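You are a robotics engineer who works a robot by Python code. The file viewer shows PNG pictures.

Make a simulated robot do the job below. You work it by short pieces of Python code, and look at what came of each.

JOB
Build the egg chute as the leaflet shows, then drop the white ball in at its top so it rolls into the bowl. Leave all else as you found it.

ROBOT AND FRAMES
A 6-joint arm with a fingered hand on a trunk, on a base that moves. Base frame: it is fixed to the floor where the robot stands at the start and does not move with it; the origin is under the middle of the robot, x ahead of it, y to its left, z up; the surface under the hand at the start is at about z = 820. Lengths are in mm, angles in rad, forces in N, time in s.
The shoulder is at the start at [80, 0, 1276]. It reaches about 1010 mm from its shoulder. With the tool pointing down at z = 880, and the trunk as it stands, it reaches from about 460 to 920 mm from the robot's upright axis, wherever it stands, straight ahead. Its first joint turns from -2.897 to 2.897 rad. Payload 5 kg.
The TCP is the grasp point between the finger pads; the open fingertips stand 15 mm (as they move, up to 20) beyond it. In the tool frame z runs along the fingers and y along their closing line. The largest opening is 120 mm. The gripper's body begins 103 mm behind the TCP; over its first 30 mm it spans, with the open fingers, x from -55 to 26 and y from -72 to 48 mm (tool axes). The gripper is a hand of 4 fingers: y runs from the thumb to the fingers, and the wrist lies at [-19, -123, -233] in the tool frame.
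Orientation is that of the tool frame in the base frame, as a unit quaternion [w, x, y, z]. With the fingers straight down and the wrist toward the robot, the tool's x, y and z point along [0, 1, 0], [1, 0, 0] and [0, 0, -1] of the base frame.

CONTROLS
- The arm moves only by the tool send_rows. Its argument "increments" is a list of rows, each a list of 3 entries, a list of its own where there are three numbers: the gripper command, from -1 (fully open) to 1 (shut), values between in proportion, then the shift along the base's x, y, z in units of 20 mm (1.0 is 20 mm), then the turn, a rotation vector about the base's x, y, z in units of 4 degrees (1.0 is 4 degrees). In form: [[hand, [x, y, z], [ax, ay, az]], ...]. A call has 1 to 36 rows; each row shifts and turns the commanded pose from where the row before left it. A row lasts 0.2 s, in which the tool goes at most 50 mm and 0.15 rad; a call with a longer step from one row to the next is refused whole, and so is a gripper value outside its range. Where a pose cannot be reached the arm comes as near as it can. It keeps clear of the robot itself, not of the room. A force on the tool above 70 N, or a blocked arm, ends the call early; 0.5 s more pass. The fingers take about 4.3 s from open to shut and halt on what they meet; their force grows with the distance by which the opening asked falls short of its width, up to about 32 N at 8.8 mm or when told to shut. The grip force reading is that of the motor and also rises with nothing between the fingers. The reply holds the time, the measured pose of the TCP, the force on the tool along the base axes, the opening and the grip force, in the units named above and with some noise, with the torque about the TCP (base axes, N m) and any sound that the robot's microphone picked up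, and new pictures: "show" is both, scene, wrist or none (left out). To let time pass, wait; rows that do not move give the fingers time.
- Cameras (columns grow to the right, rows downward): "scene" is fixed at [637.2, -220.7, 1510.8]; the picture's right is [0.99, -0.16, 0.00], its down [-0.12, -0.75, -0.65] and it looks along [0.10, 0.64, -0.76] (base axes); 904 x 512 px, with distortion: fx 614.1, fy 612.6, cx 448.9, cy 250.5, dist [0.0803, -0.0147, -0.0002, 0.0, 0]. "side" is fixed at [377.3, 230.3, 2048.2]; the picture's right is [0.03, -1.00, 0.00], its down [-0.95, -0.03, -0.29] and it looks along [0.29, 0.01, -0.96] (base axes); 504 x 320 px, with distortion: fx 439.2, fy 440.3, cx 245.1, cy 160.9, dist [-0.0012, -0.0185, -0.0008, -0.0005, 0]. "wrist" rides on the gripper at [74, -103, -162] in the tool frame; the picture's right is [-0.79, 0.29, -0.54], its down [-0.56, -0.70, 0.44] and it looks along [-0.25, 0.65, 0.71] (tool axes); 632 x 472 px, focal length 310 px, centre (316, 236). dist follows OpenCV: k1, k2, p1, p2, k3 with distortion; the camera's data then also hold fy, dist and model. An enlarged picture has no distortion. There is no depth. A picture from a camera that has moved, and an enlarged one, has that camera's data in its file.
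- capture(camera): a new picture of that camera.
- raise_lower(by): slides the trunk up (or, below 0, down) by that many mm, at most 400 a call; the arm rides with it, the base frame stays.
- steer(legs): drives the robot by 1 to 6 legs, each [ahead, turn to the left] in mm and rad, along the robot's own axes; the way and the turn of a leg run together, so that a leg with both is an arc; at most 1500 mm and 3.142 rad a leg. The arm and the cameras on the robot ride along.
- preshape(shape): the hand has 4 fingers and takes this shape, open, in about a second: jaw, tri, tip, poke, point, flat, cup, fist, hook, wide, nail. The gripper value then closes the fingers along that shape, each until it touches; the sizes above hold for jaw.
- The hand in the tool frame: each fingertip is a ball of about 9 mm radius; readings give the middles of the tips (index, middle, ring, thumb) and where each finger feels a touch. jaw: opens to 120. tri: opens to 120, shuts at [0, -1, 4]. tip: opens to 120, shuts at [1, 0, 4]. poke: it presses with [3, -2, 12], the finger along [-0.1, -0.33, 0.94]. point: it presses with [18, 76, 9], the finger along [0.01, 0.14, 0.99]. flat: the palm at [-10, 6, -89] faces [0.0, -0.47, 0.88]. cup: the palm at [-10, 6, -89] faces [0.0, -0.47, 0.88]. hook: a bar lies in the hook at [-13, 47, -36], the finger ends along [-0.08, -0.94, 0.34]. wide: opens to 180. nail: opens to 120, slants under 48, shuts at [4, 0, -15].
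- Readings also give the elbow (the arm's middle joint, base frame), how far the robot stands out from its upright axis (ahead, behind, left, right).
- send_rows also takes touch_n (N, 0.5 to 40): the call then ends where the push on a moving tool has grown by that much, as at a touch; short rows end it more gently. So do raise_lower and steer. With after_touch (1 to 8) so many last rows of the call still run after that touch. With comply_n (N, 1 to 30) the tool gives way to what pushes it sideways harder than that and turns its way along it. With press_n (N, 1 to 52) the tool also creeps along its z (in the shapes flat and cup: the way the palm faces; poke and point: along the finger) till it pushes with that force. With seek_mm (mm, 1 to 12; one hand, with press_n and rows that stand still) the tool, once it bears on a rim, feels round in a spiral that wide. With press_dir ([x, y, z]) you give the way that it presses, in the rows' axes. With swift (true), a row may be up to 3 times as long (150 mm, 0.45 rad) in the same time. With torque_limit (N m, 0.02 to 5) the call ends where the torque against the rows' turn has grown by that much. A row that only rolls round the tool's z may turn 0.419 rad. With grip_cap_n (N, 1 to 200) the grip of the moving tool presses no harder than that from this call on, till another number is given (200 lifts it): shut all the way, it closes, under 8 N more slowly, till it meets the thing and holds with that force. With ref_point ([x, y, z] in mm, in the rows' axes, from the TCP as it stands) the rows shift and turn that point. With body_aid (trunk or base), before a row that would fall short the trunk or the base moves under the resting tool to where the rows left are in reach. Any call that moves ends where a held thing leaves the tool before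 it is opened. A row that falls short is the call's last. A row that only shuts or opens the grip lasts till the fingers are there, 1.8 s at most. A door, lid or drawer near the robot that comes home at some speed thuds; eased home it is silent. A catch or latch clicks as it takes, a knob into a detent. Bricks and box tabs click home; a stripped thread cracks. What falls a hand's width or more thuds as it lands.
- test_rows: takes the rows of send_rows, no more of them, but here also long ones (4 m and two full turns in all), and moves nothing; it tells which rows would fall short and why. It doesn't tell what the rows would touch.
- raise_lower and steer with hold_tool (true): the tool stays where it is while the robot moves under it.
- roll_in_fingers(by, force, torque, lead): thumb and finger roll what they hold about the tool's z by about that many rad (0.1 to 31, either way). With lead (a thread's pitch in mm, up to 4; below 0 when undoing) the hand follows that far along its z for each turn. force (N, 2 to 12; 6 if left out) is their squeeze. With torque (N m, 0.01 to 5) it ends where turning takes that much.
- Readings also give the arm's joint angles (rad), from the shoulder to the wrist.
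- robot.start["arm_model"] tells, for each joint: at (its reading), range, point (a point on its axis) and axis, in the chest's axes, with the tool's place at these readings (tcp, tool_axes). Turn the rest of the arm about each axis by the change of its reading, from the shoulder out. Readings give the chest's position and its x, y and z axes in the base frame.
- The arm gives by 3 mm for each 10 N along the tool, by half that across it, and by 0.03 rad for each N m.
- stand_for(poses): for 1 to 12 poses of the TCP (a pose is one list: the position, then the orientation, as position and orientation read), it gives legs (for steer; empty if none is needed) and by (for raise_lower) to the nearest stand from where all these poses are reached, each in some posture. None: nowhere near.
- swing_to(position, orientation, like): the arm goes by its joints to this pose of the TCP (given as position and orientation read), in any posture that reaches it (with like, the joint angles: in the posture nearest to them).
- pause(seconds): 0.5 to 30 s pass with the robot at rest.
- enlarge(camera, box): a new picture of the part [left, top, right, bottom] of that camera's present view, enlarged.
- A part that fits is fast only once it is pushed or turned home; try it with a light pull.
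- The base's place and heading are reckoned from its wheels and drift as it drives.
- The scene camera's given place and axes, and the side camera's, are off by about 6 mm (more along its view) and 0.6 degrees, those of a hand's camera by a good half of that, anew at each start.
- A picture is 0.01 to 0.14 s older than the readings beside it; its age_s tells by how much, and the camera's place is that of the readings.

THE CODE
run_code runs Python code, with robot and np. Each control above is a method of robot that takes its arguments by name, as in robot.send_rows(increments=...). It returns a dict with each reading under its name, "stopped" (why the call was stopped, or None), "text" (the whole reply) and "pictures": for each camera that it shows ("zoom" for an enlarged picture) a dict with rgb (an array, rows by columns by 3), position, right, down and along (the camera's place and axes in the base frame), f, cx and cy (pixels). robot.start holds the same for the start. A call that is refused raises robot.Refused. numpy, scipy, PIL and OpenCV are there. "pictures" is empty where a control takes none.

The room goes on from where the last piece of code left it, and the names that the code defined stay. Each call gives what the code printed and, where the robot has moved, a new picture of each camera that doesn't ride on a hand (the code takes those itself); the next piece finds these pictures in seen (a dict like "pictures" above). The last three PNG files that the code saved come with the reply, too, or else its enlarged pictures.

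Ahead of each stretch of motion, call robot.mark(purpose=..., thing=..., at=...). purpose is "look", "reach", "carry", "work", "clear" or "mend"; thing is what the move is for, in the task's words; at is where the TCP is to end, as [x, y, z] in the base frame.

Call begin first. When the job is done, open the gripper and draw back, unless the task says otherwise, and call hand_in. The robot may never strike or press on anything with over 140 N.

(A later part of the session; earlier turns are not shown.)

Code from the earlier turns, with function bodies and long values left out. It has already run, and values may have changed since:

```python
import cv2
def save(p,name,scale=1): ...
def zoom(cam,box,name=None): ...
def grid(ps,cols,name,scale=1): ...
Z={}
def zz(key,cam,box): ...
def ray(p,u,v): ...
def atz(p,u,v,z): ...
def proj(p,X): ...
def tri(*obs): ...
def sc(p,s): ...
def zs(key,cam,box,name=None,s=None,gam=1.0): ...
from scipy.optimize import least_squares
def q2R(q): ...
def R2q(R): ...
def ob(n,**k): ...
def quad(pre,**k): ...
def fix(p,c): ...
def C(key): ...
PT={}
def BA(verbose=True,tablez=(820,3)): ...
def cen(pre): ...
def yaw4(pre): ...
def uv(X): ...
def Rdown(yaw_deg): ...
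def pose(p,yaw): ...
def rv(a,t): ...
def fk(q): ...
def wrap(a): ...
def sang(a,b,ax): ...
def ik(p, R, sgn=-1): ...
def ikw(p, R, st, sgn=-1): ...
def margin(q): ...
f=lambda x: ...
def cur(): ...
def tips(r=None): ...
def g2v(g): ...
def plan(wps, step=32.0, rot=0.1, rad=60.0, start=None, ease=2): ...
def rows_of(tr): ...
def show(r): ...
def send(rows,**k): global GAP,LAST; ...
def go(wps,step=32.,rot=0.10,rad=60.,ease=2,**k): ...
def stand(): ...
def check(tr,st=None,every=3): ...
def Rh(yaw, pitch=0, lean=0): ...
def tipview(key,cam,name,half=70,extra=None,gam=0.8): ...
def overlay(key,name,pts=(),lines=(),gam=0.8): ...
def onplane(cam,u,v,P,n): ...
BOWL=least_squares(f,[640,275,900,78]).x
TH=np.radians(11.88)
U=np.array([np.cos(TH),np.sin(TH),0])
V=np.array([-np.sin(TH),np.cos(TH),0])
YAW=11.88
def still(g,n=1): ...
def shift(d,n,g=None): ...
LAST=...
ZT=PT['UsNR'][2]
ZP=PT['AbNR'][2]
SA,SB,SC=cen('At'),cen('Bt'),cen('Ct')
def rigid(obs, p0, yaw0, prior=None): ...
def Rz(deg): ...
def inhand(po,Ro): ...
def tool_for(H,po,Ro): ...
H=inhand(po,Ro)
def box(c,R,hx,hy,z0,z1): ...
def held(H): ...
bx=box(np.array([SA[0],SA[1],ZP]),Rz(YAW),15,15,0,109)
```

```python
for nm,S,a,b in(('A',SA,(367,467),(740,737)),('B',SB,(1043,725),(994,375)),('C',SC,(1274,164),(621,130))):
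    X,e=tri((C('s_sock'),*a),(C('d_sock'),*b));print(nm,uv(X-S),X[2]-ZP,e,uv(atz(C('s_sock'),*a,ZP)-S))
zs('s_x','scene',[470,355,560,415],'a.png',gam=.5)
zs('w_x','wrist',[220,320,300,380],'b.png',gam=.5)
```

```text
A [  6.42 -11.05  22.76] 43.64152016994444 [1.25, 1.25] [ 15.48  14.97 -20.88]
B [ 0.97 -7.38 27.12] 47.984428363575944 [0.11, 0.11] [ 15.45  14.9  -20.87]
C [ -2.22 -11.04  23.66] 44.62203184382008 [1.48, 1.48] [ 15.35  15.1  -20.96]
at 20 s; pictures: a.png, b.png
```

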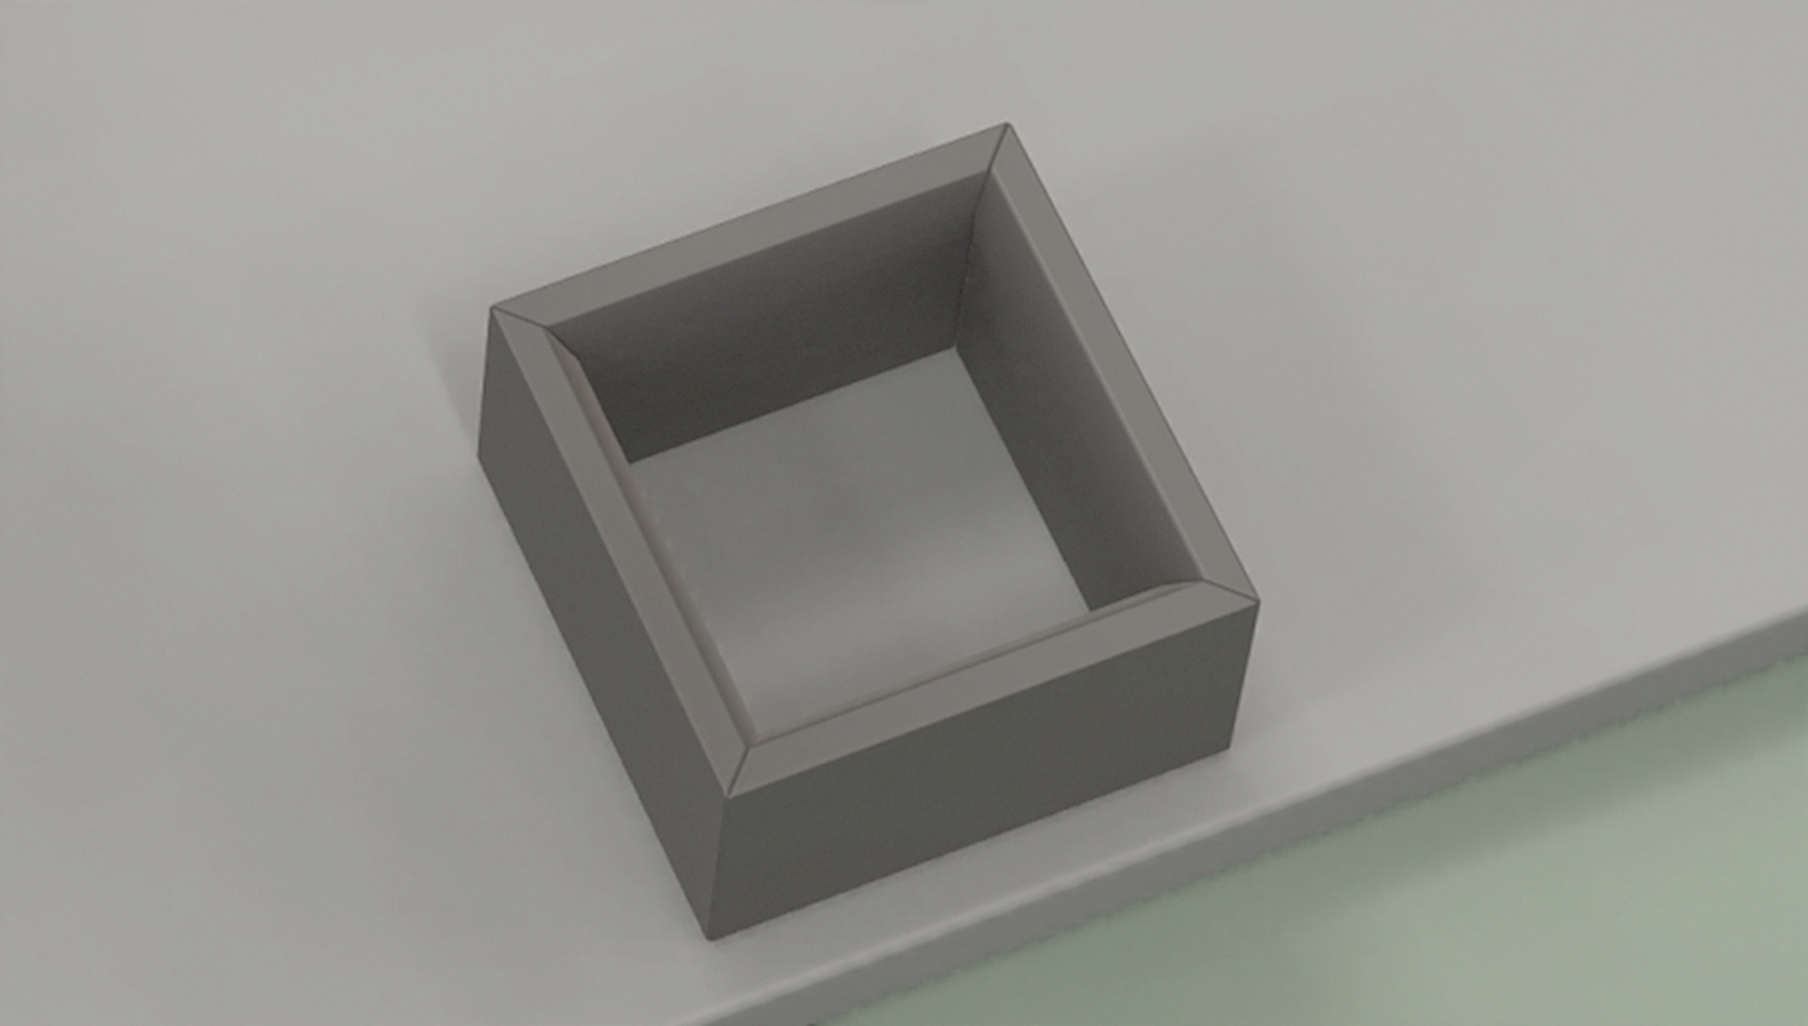

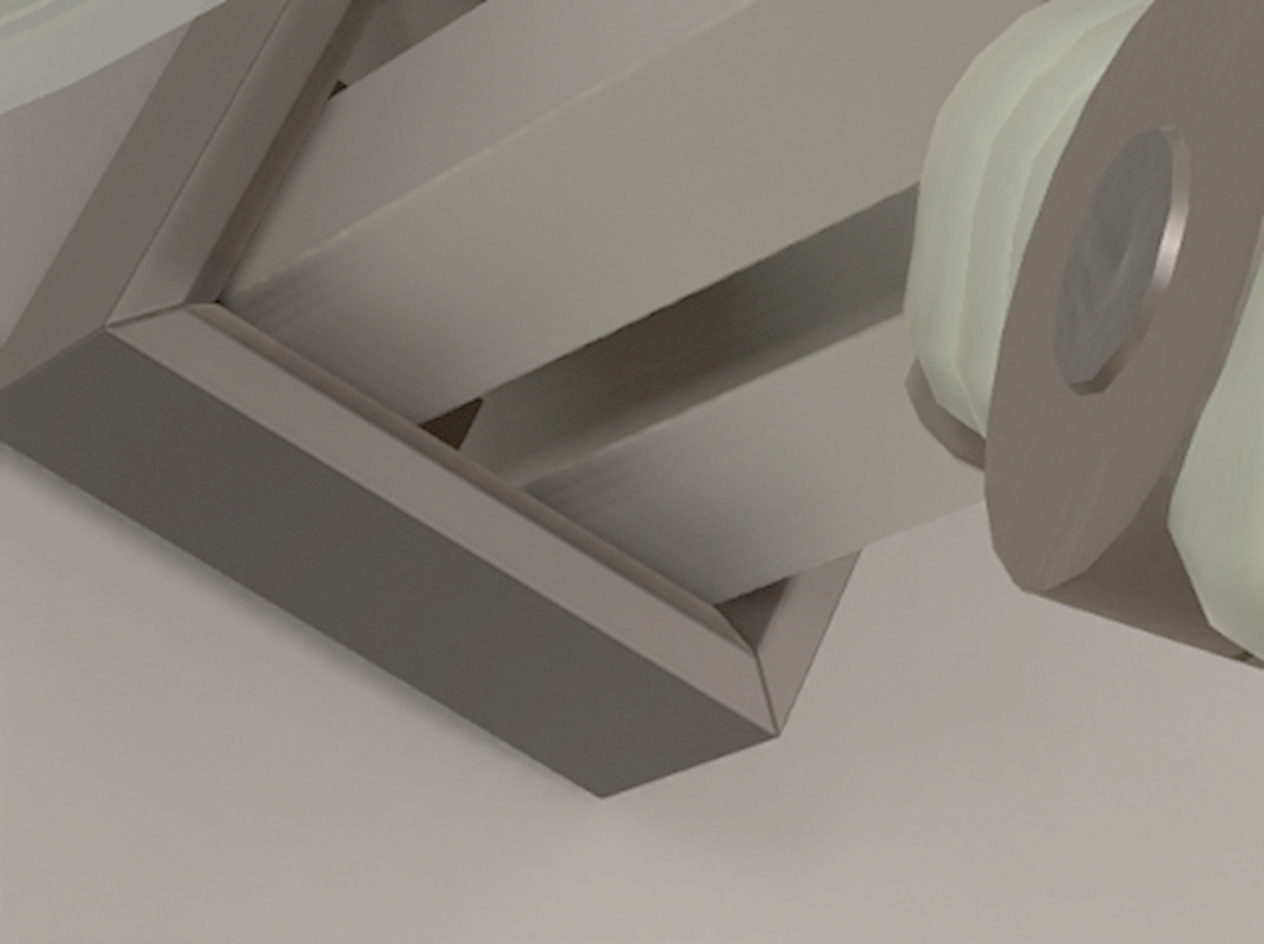

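```python
send(shift([-1,0.3,-24],6)+still(0,2))
zs('s_h9','scene',[340,280,500,390])
grid([overlay(k,None,lines=bx,gam=.7)[50:950,550:1300] for k in('s_h7','s_h9')],2,'a.png')
```

```text
t 21.2 pos [660.0, 180.2, 916.7] yaw 13.88 z [0.027, 0.025, -0.999] F [-2.9, -0.1, 30.5] T [-0.03, 0.12, -0.02] gap 24.5 gf 32.3 stop None
    mean force: [-2.9, 0.59, 30.52]
    touch: [[11.8, 14.3, 4.2], [-11.1, 14.5, 2.6], -, [-0.3, -16.3, 2.9]]
    joints allow a turn about the tool's z of: [2.443, -2.269]
at 21 s; pictures: scene, side, a.png
```

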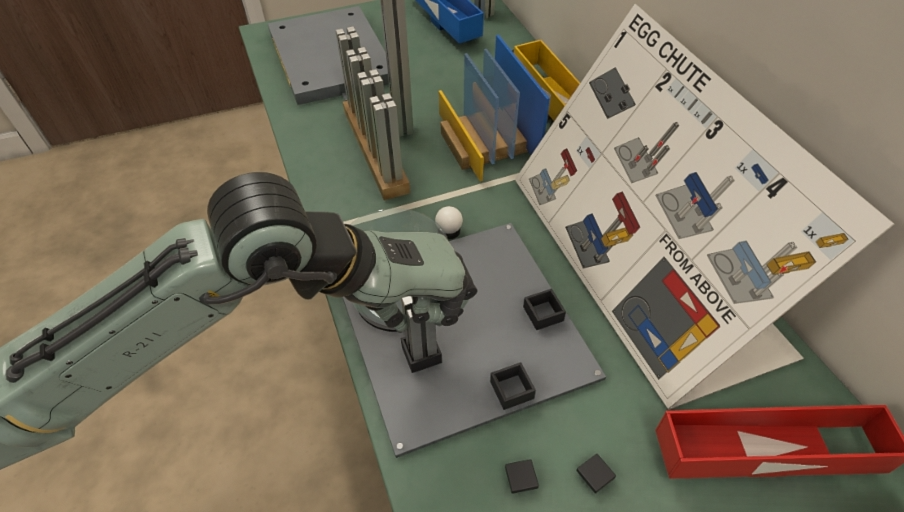

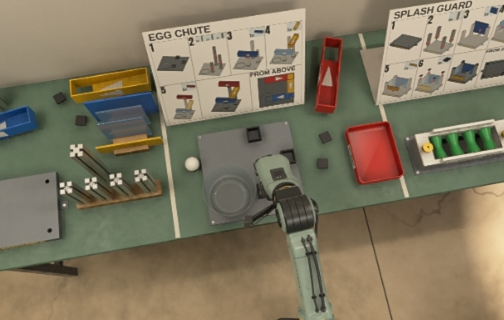

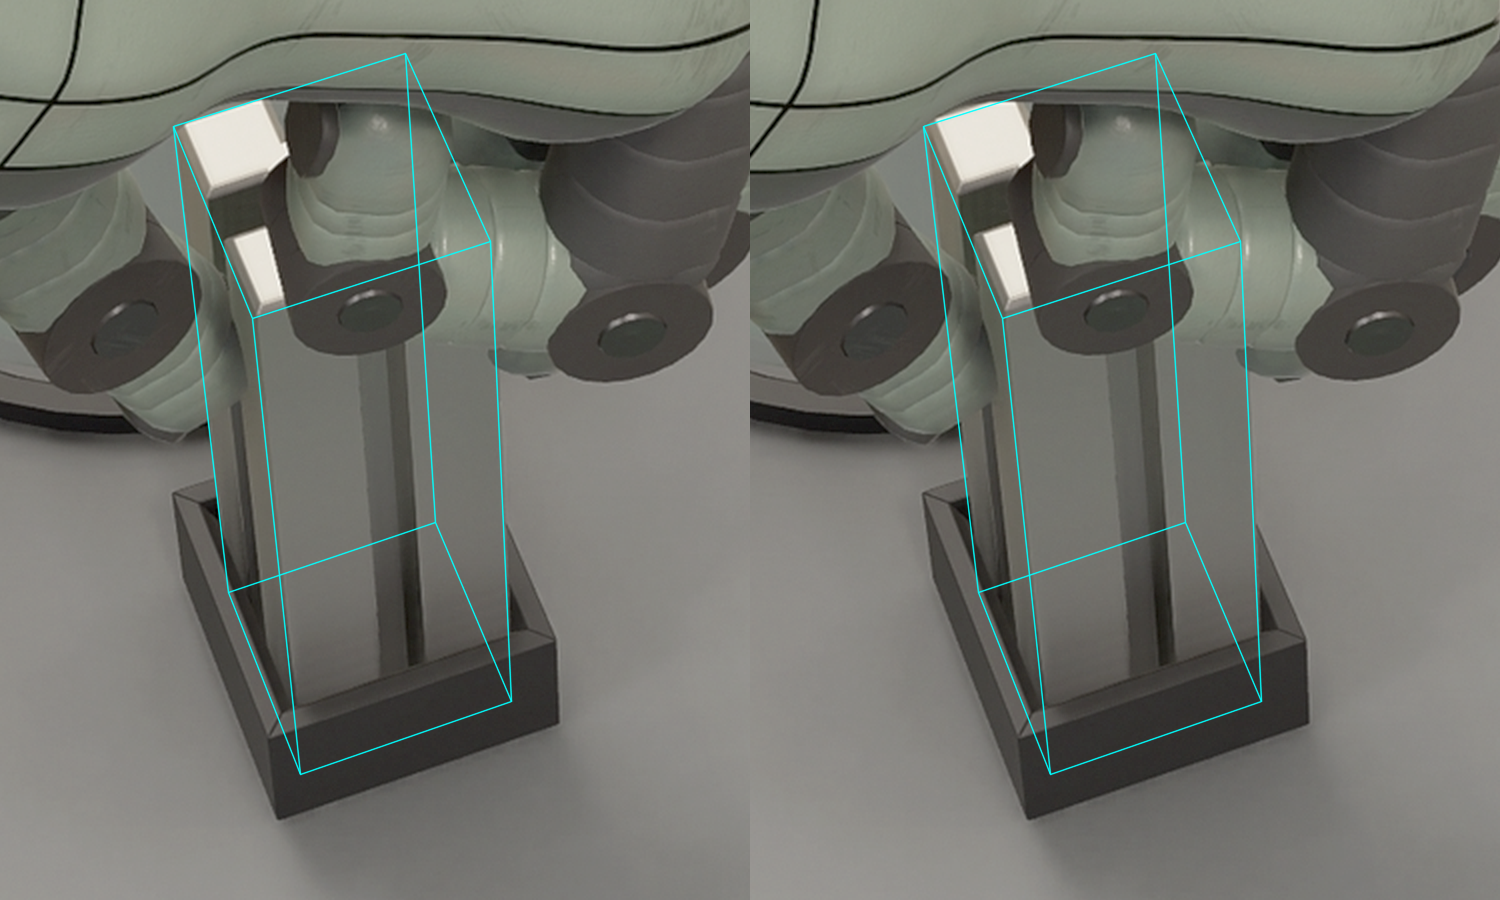

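```python
print(LAST['stands out'],LAST['chest position'])
def W(u,v,z): return U*u+V*v+np.array([0,0,z])
P3=cen('P3');print('P3',P3,yaw4('P3'),uv(P3))
a,b,c=PT['P2bR'],atz(C('s_top'),849,135,ZT),atz(C('d_left'),103,333,ZT);P2=(b+c)/2;print('P2',a,b,c,P2,uv(P2),np.degrees(np.arctan2(*(b-a)[1::-1])))
d=PT['UsNL']-PT['UsNR'];print('blue dir',np.degrees(np.arctan2(d[1],d[0]))-90,np.degrees(np.arctan2(*(PT['UtFR']-PT['UtNR'])[1::-1])))
TB=(PT['UsNL']+PT['UsNR'])/2+20*Rz(19.8)[:,0];print('blue',TB,uv(TB))
ztt=PT['YtFL'][2];yc=[PT['YtFL'],PT['YtNL'],atz(C('d_yel'),1125,92,ztt),atz(C('d_yel'),1151,299,ztt)];TY=np.mean(yc,0);d=yc[0]+yc[1]-yc[2]-yc[3];print('yellow',TY,uv(TY),np.degrees(np.arctan2(d[1],d[0]))-90,np.linalg.norm(d)/2,PT['YbNL'])
rc=[PT['RtNL'],PT['RtNR'],PT['RtFL'],atz(C('d_red'),884,112,ztt)];TR=np.mean(rc,0);d=rc[2]+rc[3]-rc[0]-rc[1];print('red',TR,uv(TR),np.degrees(np.arctan2(d[1],d[0])),np.linalg.norm(d)/2,np.linalg.norm(rc[0]-rc[1]))
def OB(c,yaw,hx,hy,z0,z1): return (np.array([c[0],c[1],(z0+z1)/2]),Rz(yaw),np.array([hx,hy,(z1-z0)/2]))
def OBuv(u0,u1,v0,v1,z0,z1): return OB(W((u0+u1)/2,(v0+v1)/2,0),YAW,(u1-u0)/2,(v1-v0)/2,z0,z1)
WORLD=dict(table=OBuv(592,1142,-1500,1010,790,821),wall=OBuv(1141,1300,-1500,2000,0,2500),rack=OBuv(725,758,337,555,820,984),panel=OBuv(975,982,305,491,820,955),panel2=OBuv(900,948,330,468,820,955),
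 bowl=OB(BOWL,YAW,71,71,820,926),p1=OB(SA,YAW,15,15,828,938),p2=OB(P2,35.5,15,15,820,1000),p3=OB(P3,7.3,15,15,820,1069),blue=OB(TB,19.8,27,113.5,820,890),yellow=OB(TY,12.8,27,113.5,820,890),red=OB(TR,83.4,27,113.5,820,890))
for i in range(8): WORLD['leaf%d'%i]=OBuv(928+i*19,1085,-131,294,820,820+(i+1)*33.3)
def dist(P,o):
    q=np.abs((P-o[0])@o[1])-o[2];return np.linalg.norm(np.maximum(q,0),axis=1)+np.minimum(q.max(1),0)
def handsph(g):
    y=g/2+9;S=[[11,y,4,10],[-11,y,4,10],[0,-y-1,3,11],[11,y+10,-18,11],[-11,y+10,-18,11],[0,-y-8,-20,12],[11,y*.5+34,-46,12],[-11,y*.5+34,-46,12],[0,-y*.5-28,-55,18],[-35,27,-37,12],[-35,-3,-47,12],
     [5,30,-95,24],[-35,30,-95,24],[0,-50,-100,26],[-15,-10,-120,42],[-15,-50,-145,42],[-19,-80,-178,45],[74,-103,-162,28]]
    return np.array(S,float)
def clear(tr,st=None,skip=(),load=None,verbose=True):
    st=st or stand();best={};ms=[];qs=[]
    for i,(p,R,g) in enumerate(tr):
        q,pts=ikw(p,R,st);ms.append(margin(q));S=handsph(max(g,25));parts={'hand':(p+S[:,:3]@R.T,S[:,3])}
        if q is not None:
            qs.append(q);t=np.linspace(0,1,10)[:,None]
            parts['arm']=(np.vstack([pts[1]*(1-t)+pts[2]*t,pts[2]*(1-t)+pts[4]*t]),np.concatenate([np.full(10,80.),np.linspace(80,62,10)]))
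        if load is not None: parts['load']=(p+load@R.T,0)
        for k,(P,r) in parts.items():
            for n,o in WORLD.items():
                if n in skip: continue
                d=(dist(P,o)-r).min();kk=(k,n.rstrip('0123456789') if n.startswith('leaf') else n)
                if d<best.get(kk,(1e9,))[0]: best[kk]=(round(float(d)),i)
    if verbose:
        print('joint margin %.2f at %d of %d'%(min(ms),int(np.argmin(ms)),len(tr)-1),'max dq',np.abs(np.diff(qs,axis=0)).max(0) if len(qs)>1 else '',sorted([(v,k) for k,v in best.items() if v[0]<45]))
    return min(ms),best
def at(c,z): return np.array([c[0],c[1],z],float)
poses={'l':(at(P3,1040),Rh(7.3)),'l_up':(at(P3,1235),Rh(7.3)),'c':(at(SC,1048),Rh(YAW)),'m':(at(P2,975),Rh(35.5)),'m_up':(at(P2,1100),Rh(35.5)),'mid':(W(800,380,1180),Rh(YAW)),'b':(at(SB,983),Rh(YAW)),'b2':(at(SB,983),Rh(YAW-90)),'b_up':(W(750,41,1130),Rh(YAW)),
 'U':(at(TB,872),Rh(19.8)),'Umid':(W(750,380,1070),Rh(YAW)),'A':(at(SA,968),Rh(YAW)),'A_up':(at(SA,1040),Rh(YAW)),'Y':(at(TY,872),Rh(12.8)),'Yl':(at(TY,872),Rh(12.8,0,-15)),'Bl':(at(SB,1038),Rh(YAW+90,0,-15)),'Bl_up':(at(SB,1130),Rh(YAW+90,0,-15))}
def scan(poses,u,v,h):
    b=W(u,v,0);print('stand',u,v,h)
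    for k,(p,R) in poses.items():
        out=[]
        for z in range(1200,1561,60):
            m,best=clear([(p,R,40)],[b[0],b[1],np.radians(h+YAW),z],verbose=False)
            out.append('%5.2f/%4d'%(m,min([v[0] for kk,v in best.items() if kk[0]=='arm'],default=0)) if m>-5 else '     -    ')
        print('  %-6s'%k,' '.join(out))
scan(poses,280,400,0)
posesR={'B':(at(SB,1038),Rh(YAW+90)),'B_up':(at(SB,1100),Rh(YAW+90)),'R':(at(TR,872),Rh(83.4)),'R_up':(at(TR,1000),Rh(83.4)),'C':(at(SC,1108),Rh(YAW)),'C_up':(at(SC,1160),Rh(YAW)),'ball':(at(PT['ball'],846),Rh(40)),'drop':(at(SC+85*V,1140),Rh(YAW))}
scan(posesR,250,-150,0)
```

```text
[730.0, 296.0, 338.0, 338.0] [-5.2, -1.0, 1410.2]
P3 [ 686.33  633.5  1067.62] 7.226626325358154 [ 802.05  478.65 1067.62]
P2 [896.28 960.79 820.22] [920.73 978.15 820.18] [879.83 983.29 820.18] [900.28 980.72 820.18] [1082.89  774.38  820.18] 35.37212819034902
blue dir 20.430799839173687 19.196863788691036
blue [810.13 963.74 820.13] [991.18 776.32 820.13]
yellow [955.86 641.6  889.87] [1067.46  431.08  889.87] 12.549736309168807 225.53827815831355 [906.1  745.67 842.39]
red [1012.79   -5.81  889.76] [ 989.9  -214.18  889.76] -6.748377129354142 226.22805011500958 53.50349850133156
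stand 280 400 0
  l      -0.55/ -16 -0.39/  30 -0.21/  65 -0.01/ 121  0.20/ 156  0.32/ 167  0.44/ 169
  l_up   -0.80/  -6 -0.76/  -1 -0.69/  15 -0.58/  46 -0.43/  96 -0.26/ 151 -0.06/ 216
  c      -0.14/ -17 -0.06/   6  0.05/  38  0.16/  76  0.29/ 120  0.42/ 170  0.56/ 220
  m       0.51/  -2  0.61/  29  0.72/  49  0.63/  75  0.47/ 101  0.10/ 101      -    
  m_up    0.38/  51  0.43/  62  0.51/  79  0.60/ 101  0.71/ 101  0.64/ 101  0.49/ 101
  mid    -0.81/  14 -0.73/  10 -0.61/  17 -0.46/  51 -0.28/ 109 -0.07/ 178  0.14/ 247
  b      -0.08/   5  0.01/  29  0.12/  60  0.23/  96  0.36/ 137  0.49/ 182  0.63/ 217
  b2     -0.12/ -66 -0.01/ -29  0.10/  17  0.23/  66  0.37/ 112  0.51/ 157  0.65/ 198
  b_up   -0.39/  32 -0.33/  46 -0.25/  68 -0.15/  97 -0.04/ 133  0.09/ 177  0.23/ 227
  U       0.42/  -3  0.54/   4  0.67/  23  0.82/  51  0.72/  86  0.44/ 114      -    
  Umid   -0.79/ -48 -0.63/   9 -0.42/  69 -0.18/ 121  0.03/ 197  0.12/ 236  0.24/ 239
  A      -0.27/  38 -0.16/  58 -0.04/  83  0.10/ 116  0.24/ 151  0.38/ 186  0.53/ 214
  A_up   -0.38/  23 -0.29/  45 -0.19/  73 -0.06/ 106  0.07/ 149  0.21/ 195  0.35/ 238
  Y       0.40/ -77  0.53/ -54  0.67/ -22  0.82/ -12  0.89/  -1  0.67/  15  0.30/  40
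  Yl      0.41/ -77  0.53/ -61  0.67/ -59  0.81/ -53  0.86/ -30  0.64/  -6  0.22/  27
  Bl     -0.49/  77 -0.44/ 101 -0.38/ 131 -0.30/ 168 -0.20/ 212 -0.08/ 259  0.09/ 295
  Bl_up  -0.53/ 145 -0.51/ 158 -0.47/ 177 -0.42/ 204 -0.35/ 237 -0.26/ 277 -0.15/ 325
stand 250 -150 0
  B      -0.45/  53 -0.41/  71 -0.34/  97 -0.25/ 136 -0.15/ 185 -0.03/ 231  0.09/ 265
  B_up   -0.48/ 104 -0.45/ 115 -0.41/ 132 -0.34/ 157 -0.26/ 189 -0.15/ 230 -0.04/ 274
  R       0.08/  82  0.18/ 110  0.29/ 110  0.43/ 110  0.22/ 110      -          -    
  R_up   -0.08/ 110 -0.01/ 110  0.07/ 110  0.17/ 110  0.28/ 110  0.41/ 110  0.28/ 110
  C      -0.39/  -3 -0.30/  17 -0.18/  52 -0.05/  98  0.10/ 150  0.26/ 202  0.42/ 251
  C_up   -0.45/  40 -0.38/  47 -0.28/  66 -0.17/  98 -0.03/ 142  0.12/ 194  0.28/ 249
  ball    0.24/ -33  0.39/  -5  0.55/  25  0.71/  51  0.88/  76  1.05/  91  0.88/  91
  drop   -0.34/  28 -0.27/  42 -0.18/  65 -0.07/  98  0.06/ 139  0.20/ 188  0.34/ 240
at 21 s; pictures: none, as the robot has not moved
```

```python
robot.mark(purpose='clear',thing='short post',at=[520,40,1125])
send(shift([0,0,18],2)+still(50,1))
LAST=robot.raise_lower(by=145);show(LAST);print(LAST['chest position'],LAST['trunk travel left (down, up)'])
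wp=[([520,40,1125],Rh(-4.6),60)]
m,_=clear(plan(wp))
if m>0.02: go(wp)
zs('s_h10','scene',[340,280,500,390]);overlay('s_h10','a.png',lines=bx,gam=.7)
```

```text
t 23.1 pos [656.1, 179.2, 916.1] yaw 14.05 z [0.009, 0.018, -1.0] F [-0.1, -1.0, 0.5] T [0.01, -0.03, 0.01] gap 49.4 gf 0.1 stop None
    joints allow a turn about the tool's z of: [1.745, -2.269]
t 25.4 pos [656.7, 178.9, 1060.3] yaw 13.96 z [0.01, 0.015, -1.0] F [-0.3, 0.0, 0.0] T [-0.01, 0.03, 0.02] gap 49.2 gf 0.0 stop None
[1.1, 0.2, 1555.9] [-835.0, 5.0]
joint margin 0.24 at 9 of 9 max dq [0.03 0.04 0.09 0.02 0.05 0.02] []
t 27.9 pos [518.7, 41.5, 1127.2] yaw -4.78 z [-0.001, 0.004, -1.0] F [0.1, 0.9, -0.2] T [0.02, 0.0, 0.0] gap 57.5 gf 0.0 stop None
    joints allow a turn about the tool's z of: [0.873, -1.222]
at 28 s; pictures: scene, side, a.png
```

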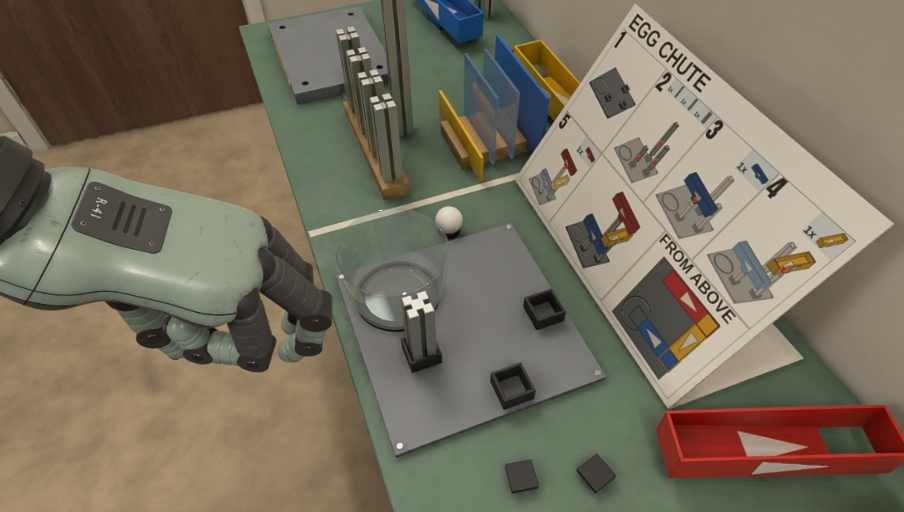

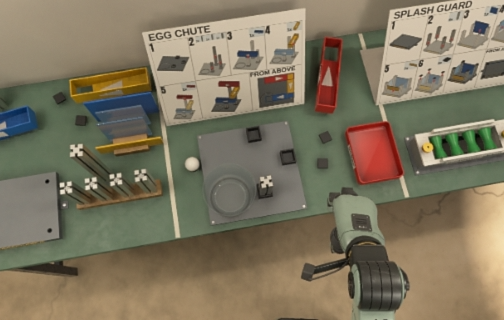

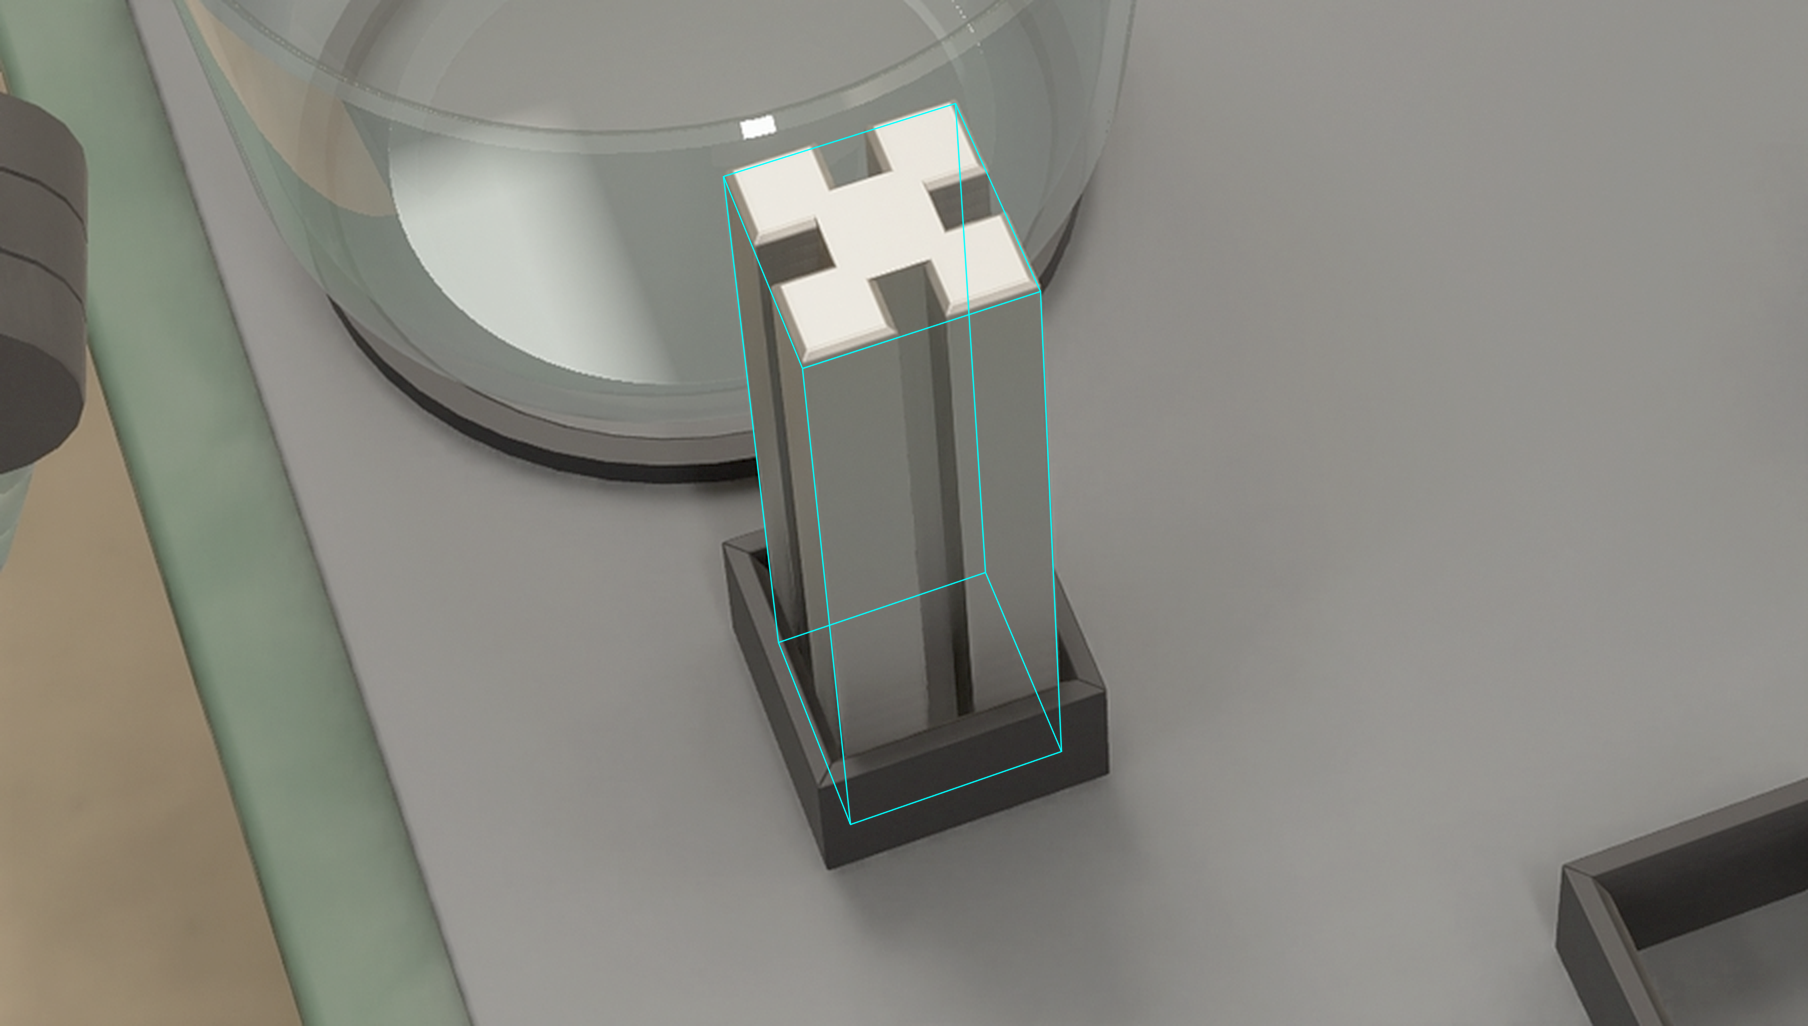

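```python
def legend(s,legs):
    x,y,h=s
    for d,a in legs:
        c=d*np.sinc(a/2/np.pi);x+=c*np.cos(h+a/2);y+=c*np.sin(h+a/2);h+=a
    return np.array([x,y,h])
def legs_to(s,t,a=60,b=90):
    mk=lambda x:[[a,float(x[0])],[float(x[1]),0.],[b,float(x[2])]]
    br=np.arctan2(t[1]-s[1],t[0]-s[0])
    return mk(least_squares(lambda x:(legend(s,mk(x))-t)*[1,1,500],[wrap(br-s[2]),np.hypot(t[0]-s[0],t[1]-s[1])-a-b,wrap(t[2]-br)]).x)
b=W(280,440,0);legs=legs_to([0,0,0],np.array([b[0],b[1],TH]));print(legs)
robot.mark(purpose='reach',thing='long post',at=at(P3,1042).tolist())
LAST=robot.steer(legs=legs);print(LAST['text'])
Z['w5']=sc(robot.capture(camera='wrist')['pictures']['wrist'],2)
def marks(key,names,name,gam=.85,cam=None):
    im=(255*(Z[key]['rgb']/255.)**gam).astype(np.uint8).copy();cam=cam or C(key)
    for n in names:
        if (PT[n]-cam['position'])@cam['along']<0: continue
        u,v=proj(cam,PT[n])[0]
        if 0<u<im.shape[1] and 0<v<im.shape[0]:
            print(key,n,round(u),round(v),end='; ');cv2.drawMarker(im,(int(round(u)),int(round(v))),(255,0,0),cv2.MARKER_CROSS,8,1)
    print();save(im,name)
STATIC=[n for n in PT if n[:2] in('At','Bt','Ct','sc','r1','r2','r3','r4') or n in('hFR','hNR','tab','gFR','panNL','panNR','ball','cap1','cap2','leafNR')]
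marks('w5',STATIC+['P3FL','P3FR','P3NL','P3NR'],'a.png')
```

```text
[[60, 1.3686775058341627], [401.0636743630567, 0.0], [90, -1.1613323906972364]]
clock: 38.0
position: [664.2, 657.5, 1128.2]
orientation: [-0.002, 0.648, 0.762, 0.002]
force: [0.3, -0.2, 0.3]
wrist_torque: [0.01, 0.01, 0.0]
finger_gap: 57.5
gripper_force: 0.1
shape: tri
fingertips: [[10.8, 37.9, 5.1], [-11.7, 38.1, 4.9], [-32.5, -9.0, -66.1], [-0.5, -38.8, 4.3]]
joint angles: [-0.094, 0.023, 0.0, 2.328, -0.103, -1.712, 0.129]
elbow: [292.9, 530.2, 1148.8]
trunk travel left (down, up): [-834.0, 6.0]
robot x, y, heading: [169.8, 494.7, 0.241]
stands out: [598.0, 296.0, 338.0, 338.0]
chest position: [169.9, 494.2, 1556.1]
chest axes: [[0.9711, 0.2385, 0.0], [-0.2385, 0.9711, 0.0], [0.0, 0.0, 1.0]]
w5 CtNL 868 886; w5 CtFL 869 838; w5 CtFR 898 853; w5 CtNR 899 901; w5 scFR 937 880; w5 scFL 746 780; w5 ball 712 872; w5 r4NL 669 918; w5 r4FL 677 877; w5 r4FR 702 888; w5 r4NR 696 930; w5 r1NL 319 773; w5 r1FL 343 730; w5 r1FR 381 746; w5 r1NR 359 789; w5 r2NL 451 828; w5 r2FL 468 785; w5 r2FR 501 800; w5 r2NR 486 843; w5 r3NL 566 876; w5 r3FL 578 834; w5 r3FR 607 846; w5 r3NR 598 889; w5 hFR 210 602; w5 hNR 4 857; w5 tab 188 745; w5 gFR 274 588; w5 panNL 581 462; w5 panNR 768 583; w5 leafNR 971 845; w5 P3FL 590 602; w5 P3FR 642 637; w5 P3NL 562 662; w5 P3NR 620 699;
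at 38 s; pictures: scene, side, a.png
```

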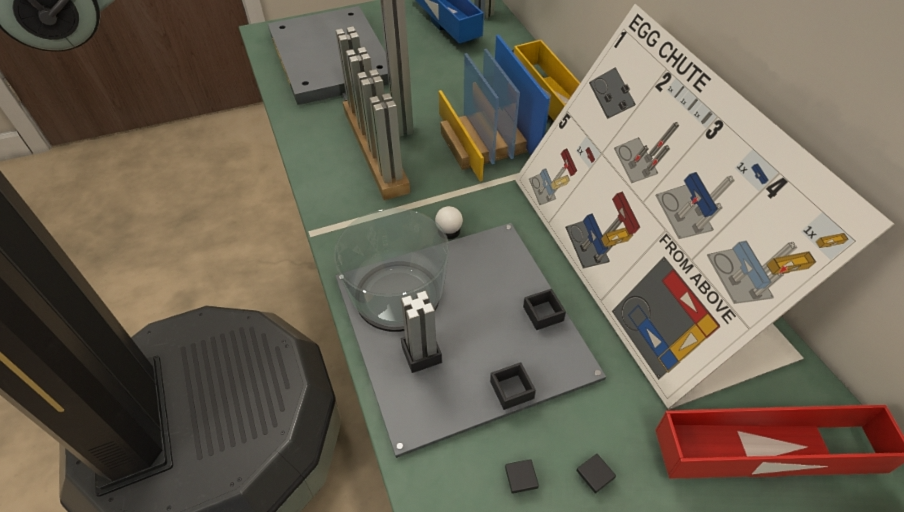

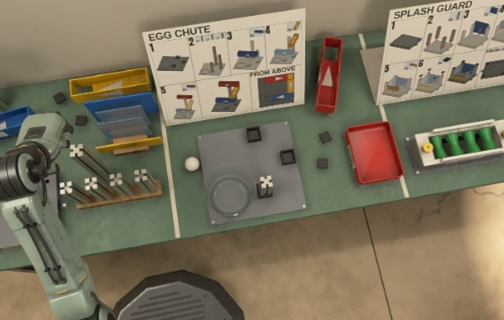

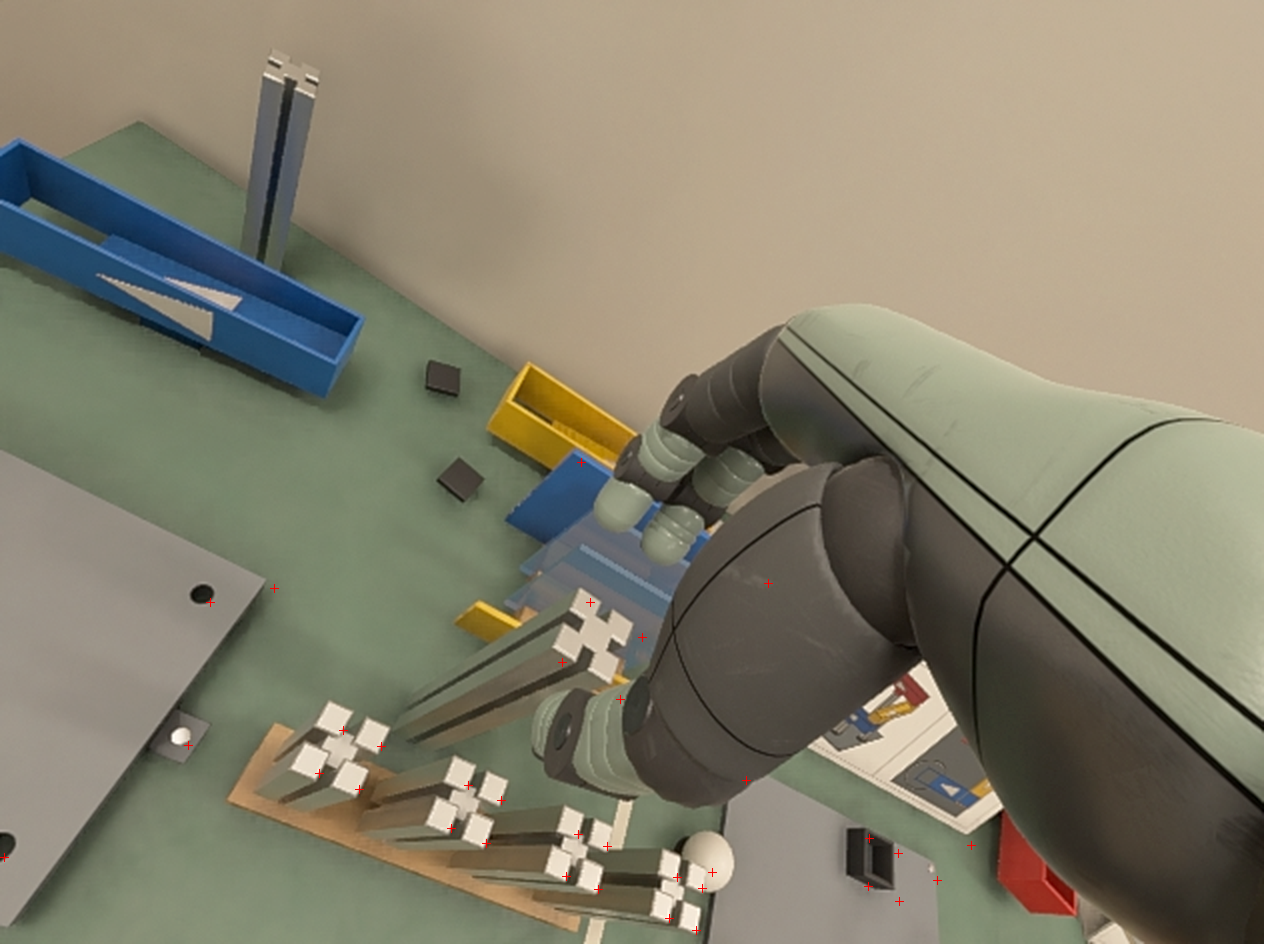

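```python
zs('w5_a','wrist',[70,270,380,472],'a.png')
zs('w5_b','wrist',[0,10,230,210],'b.png')
zs('w5_c','wrist',[250,270,500,472],'c.png')
```

```text
at 38 s; pictures: a.png, b.png, c.png
```

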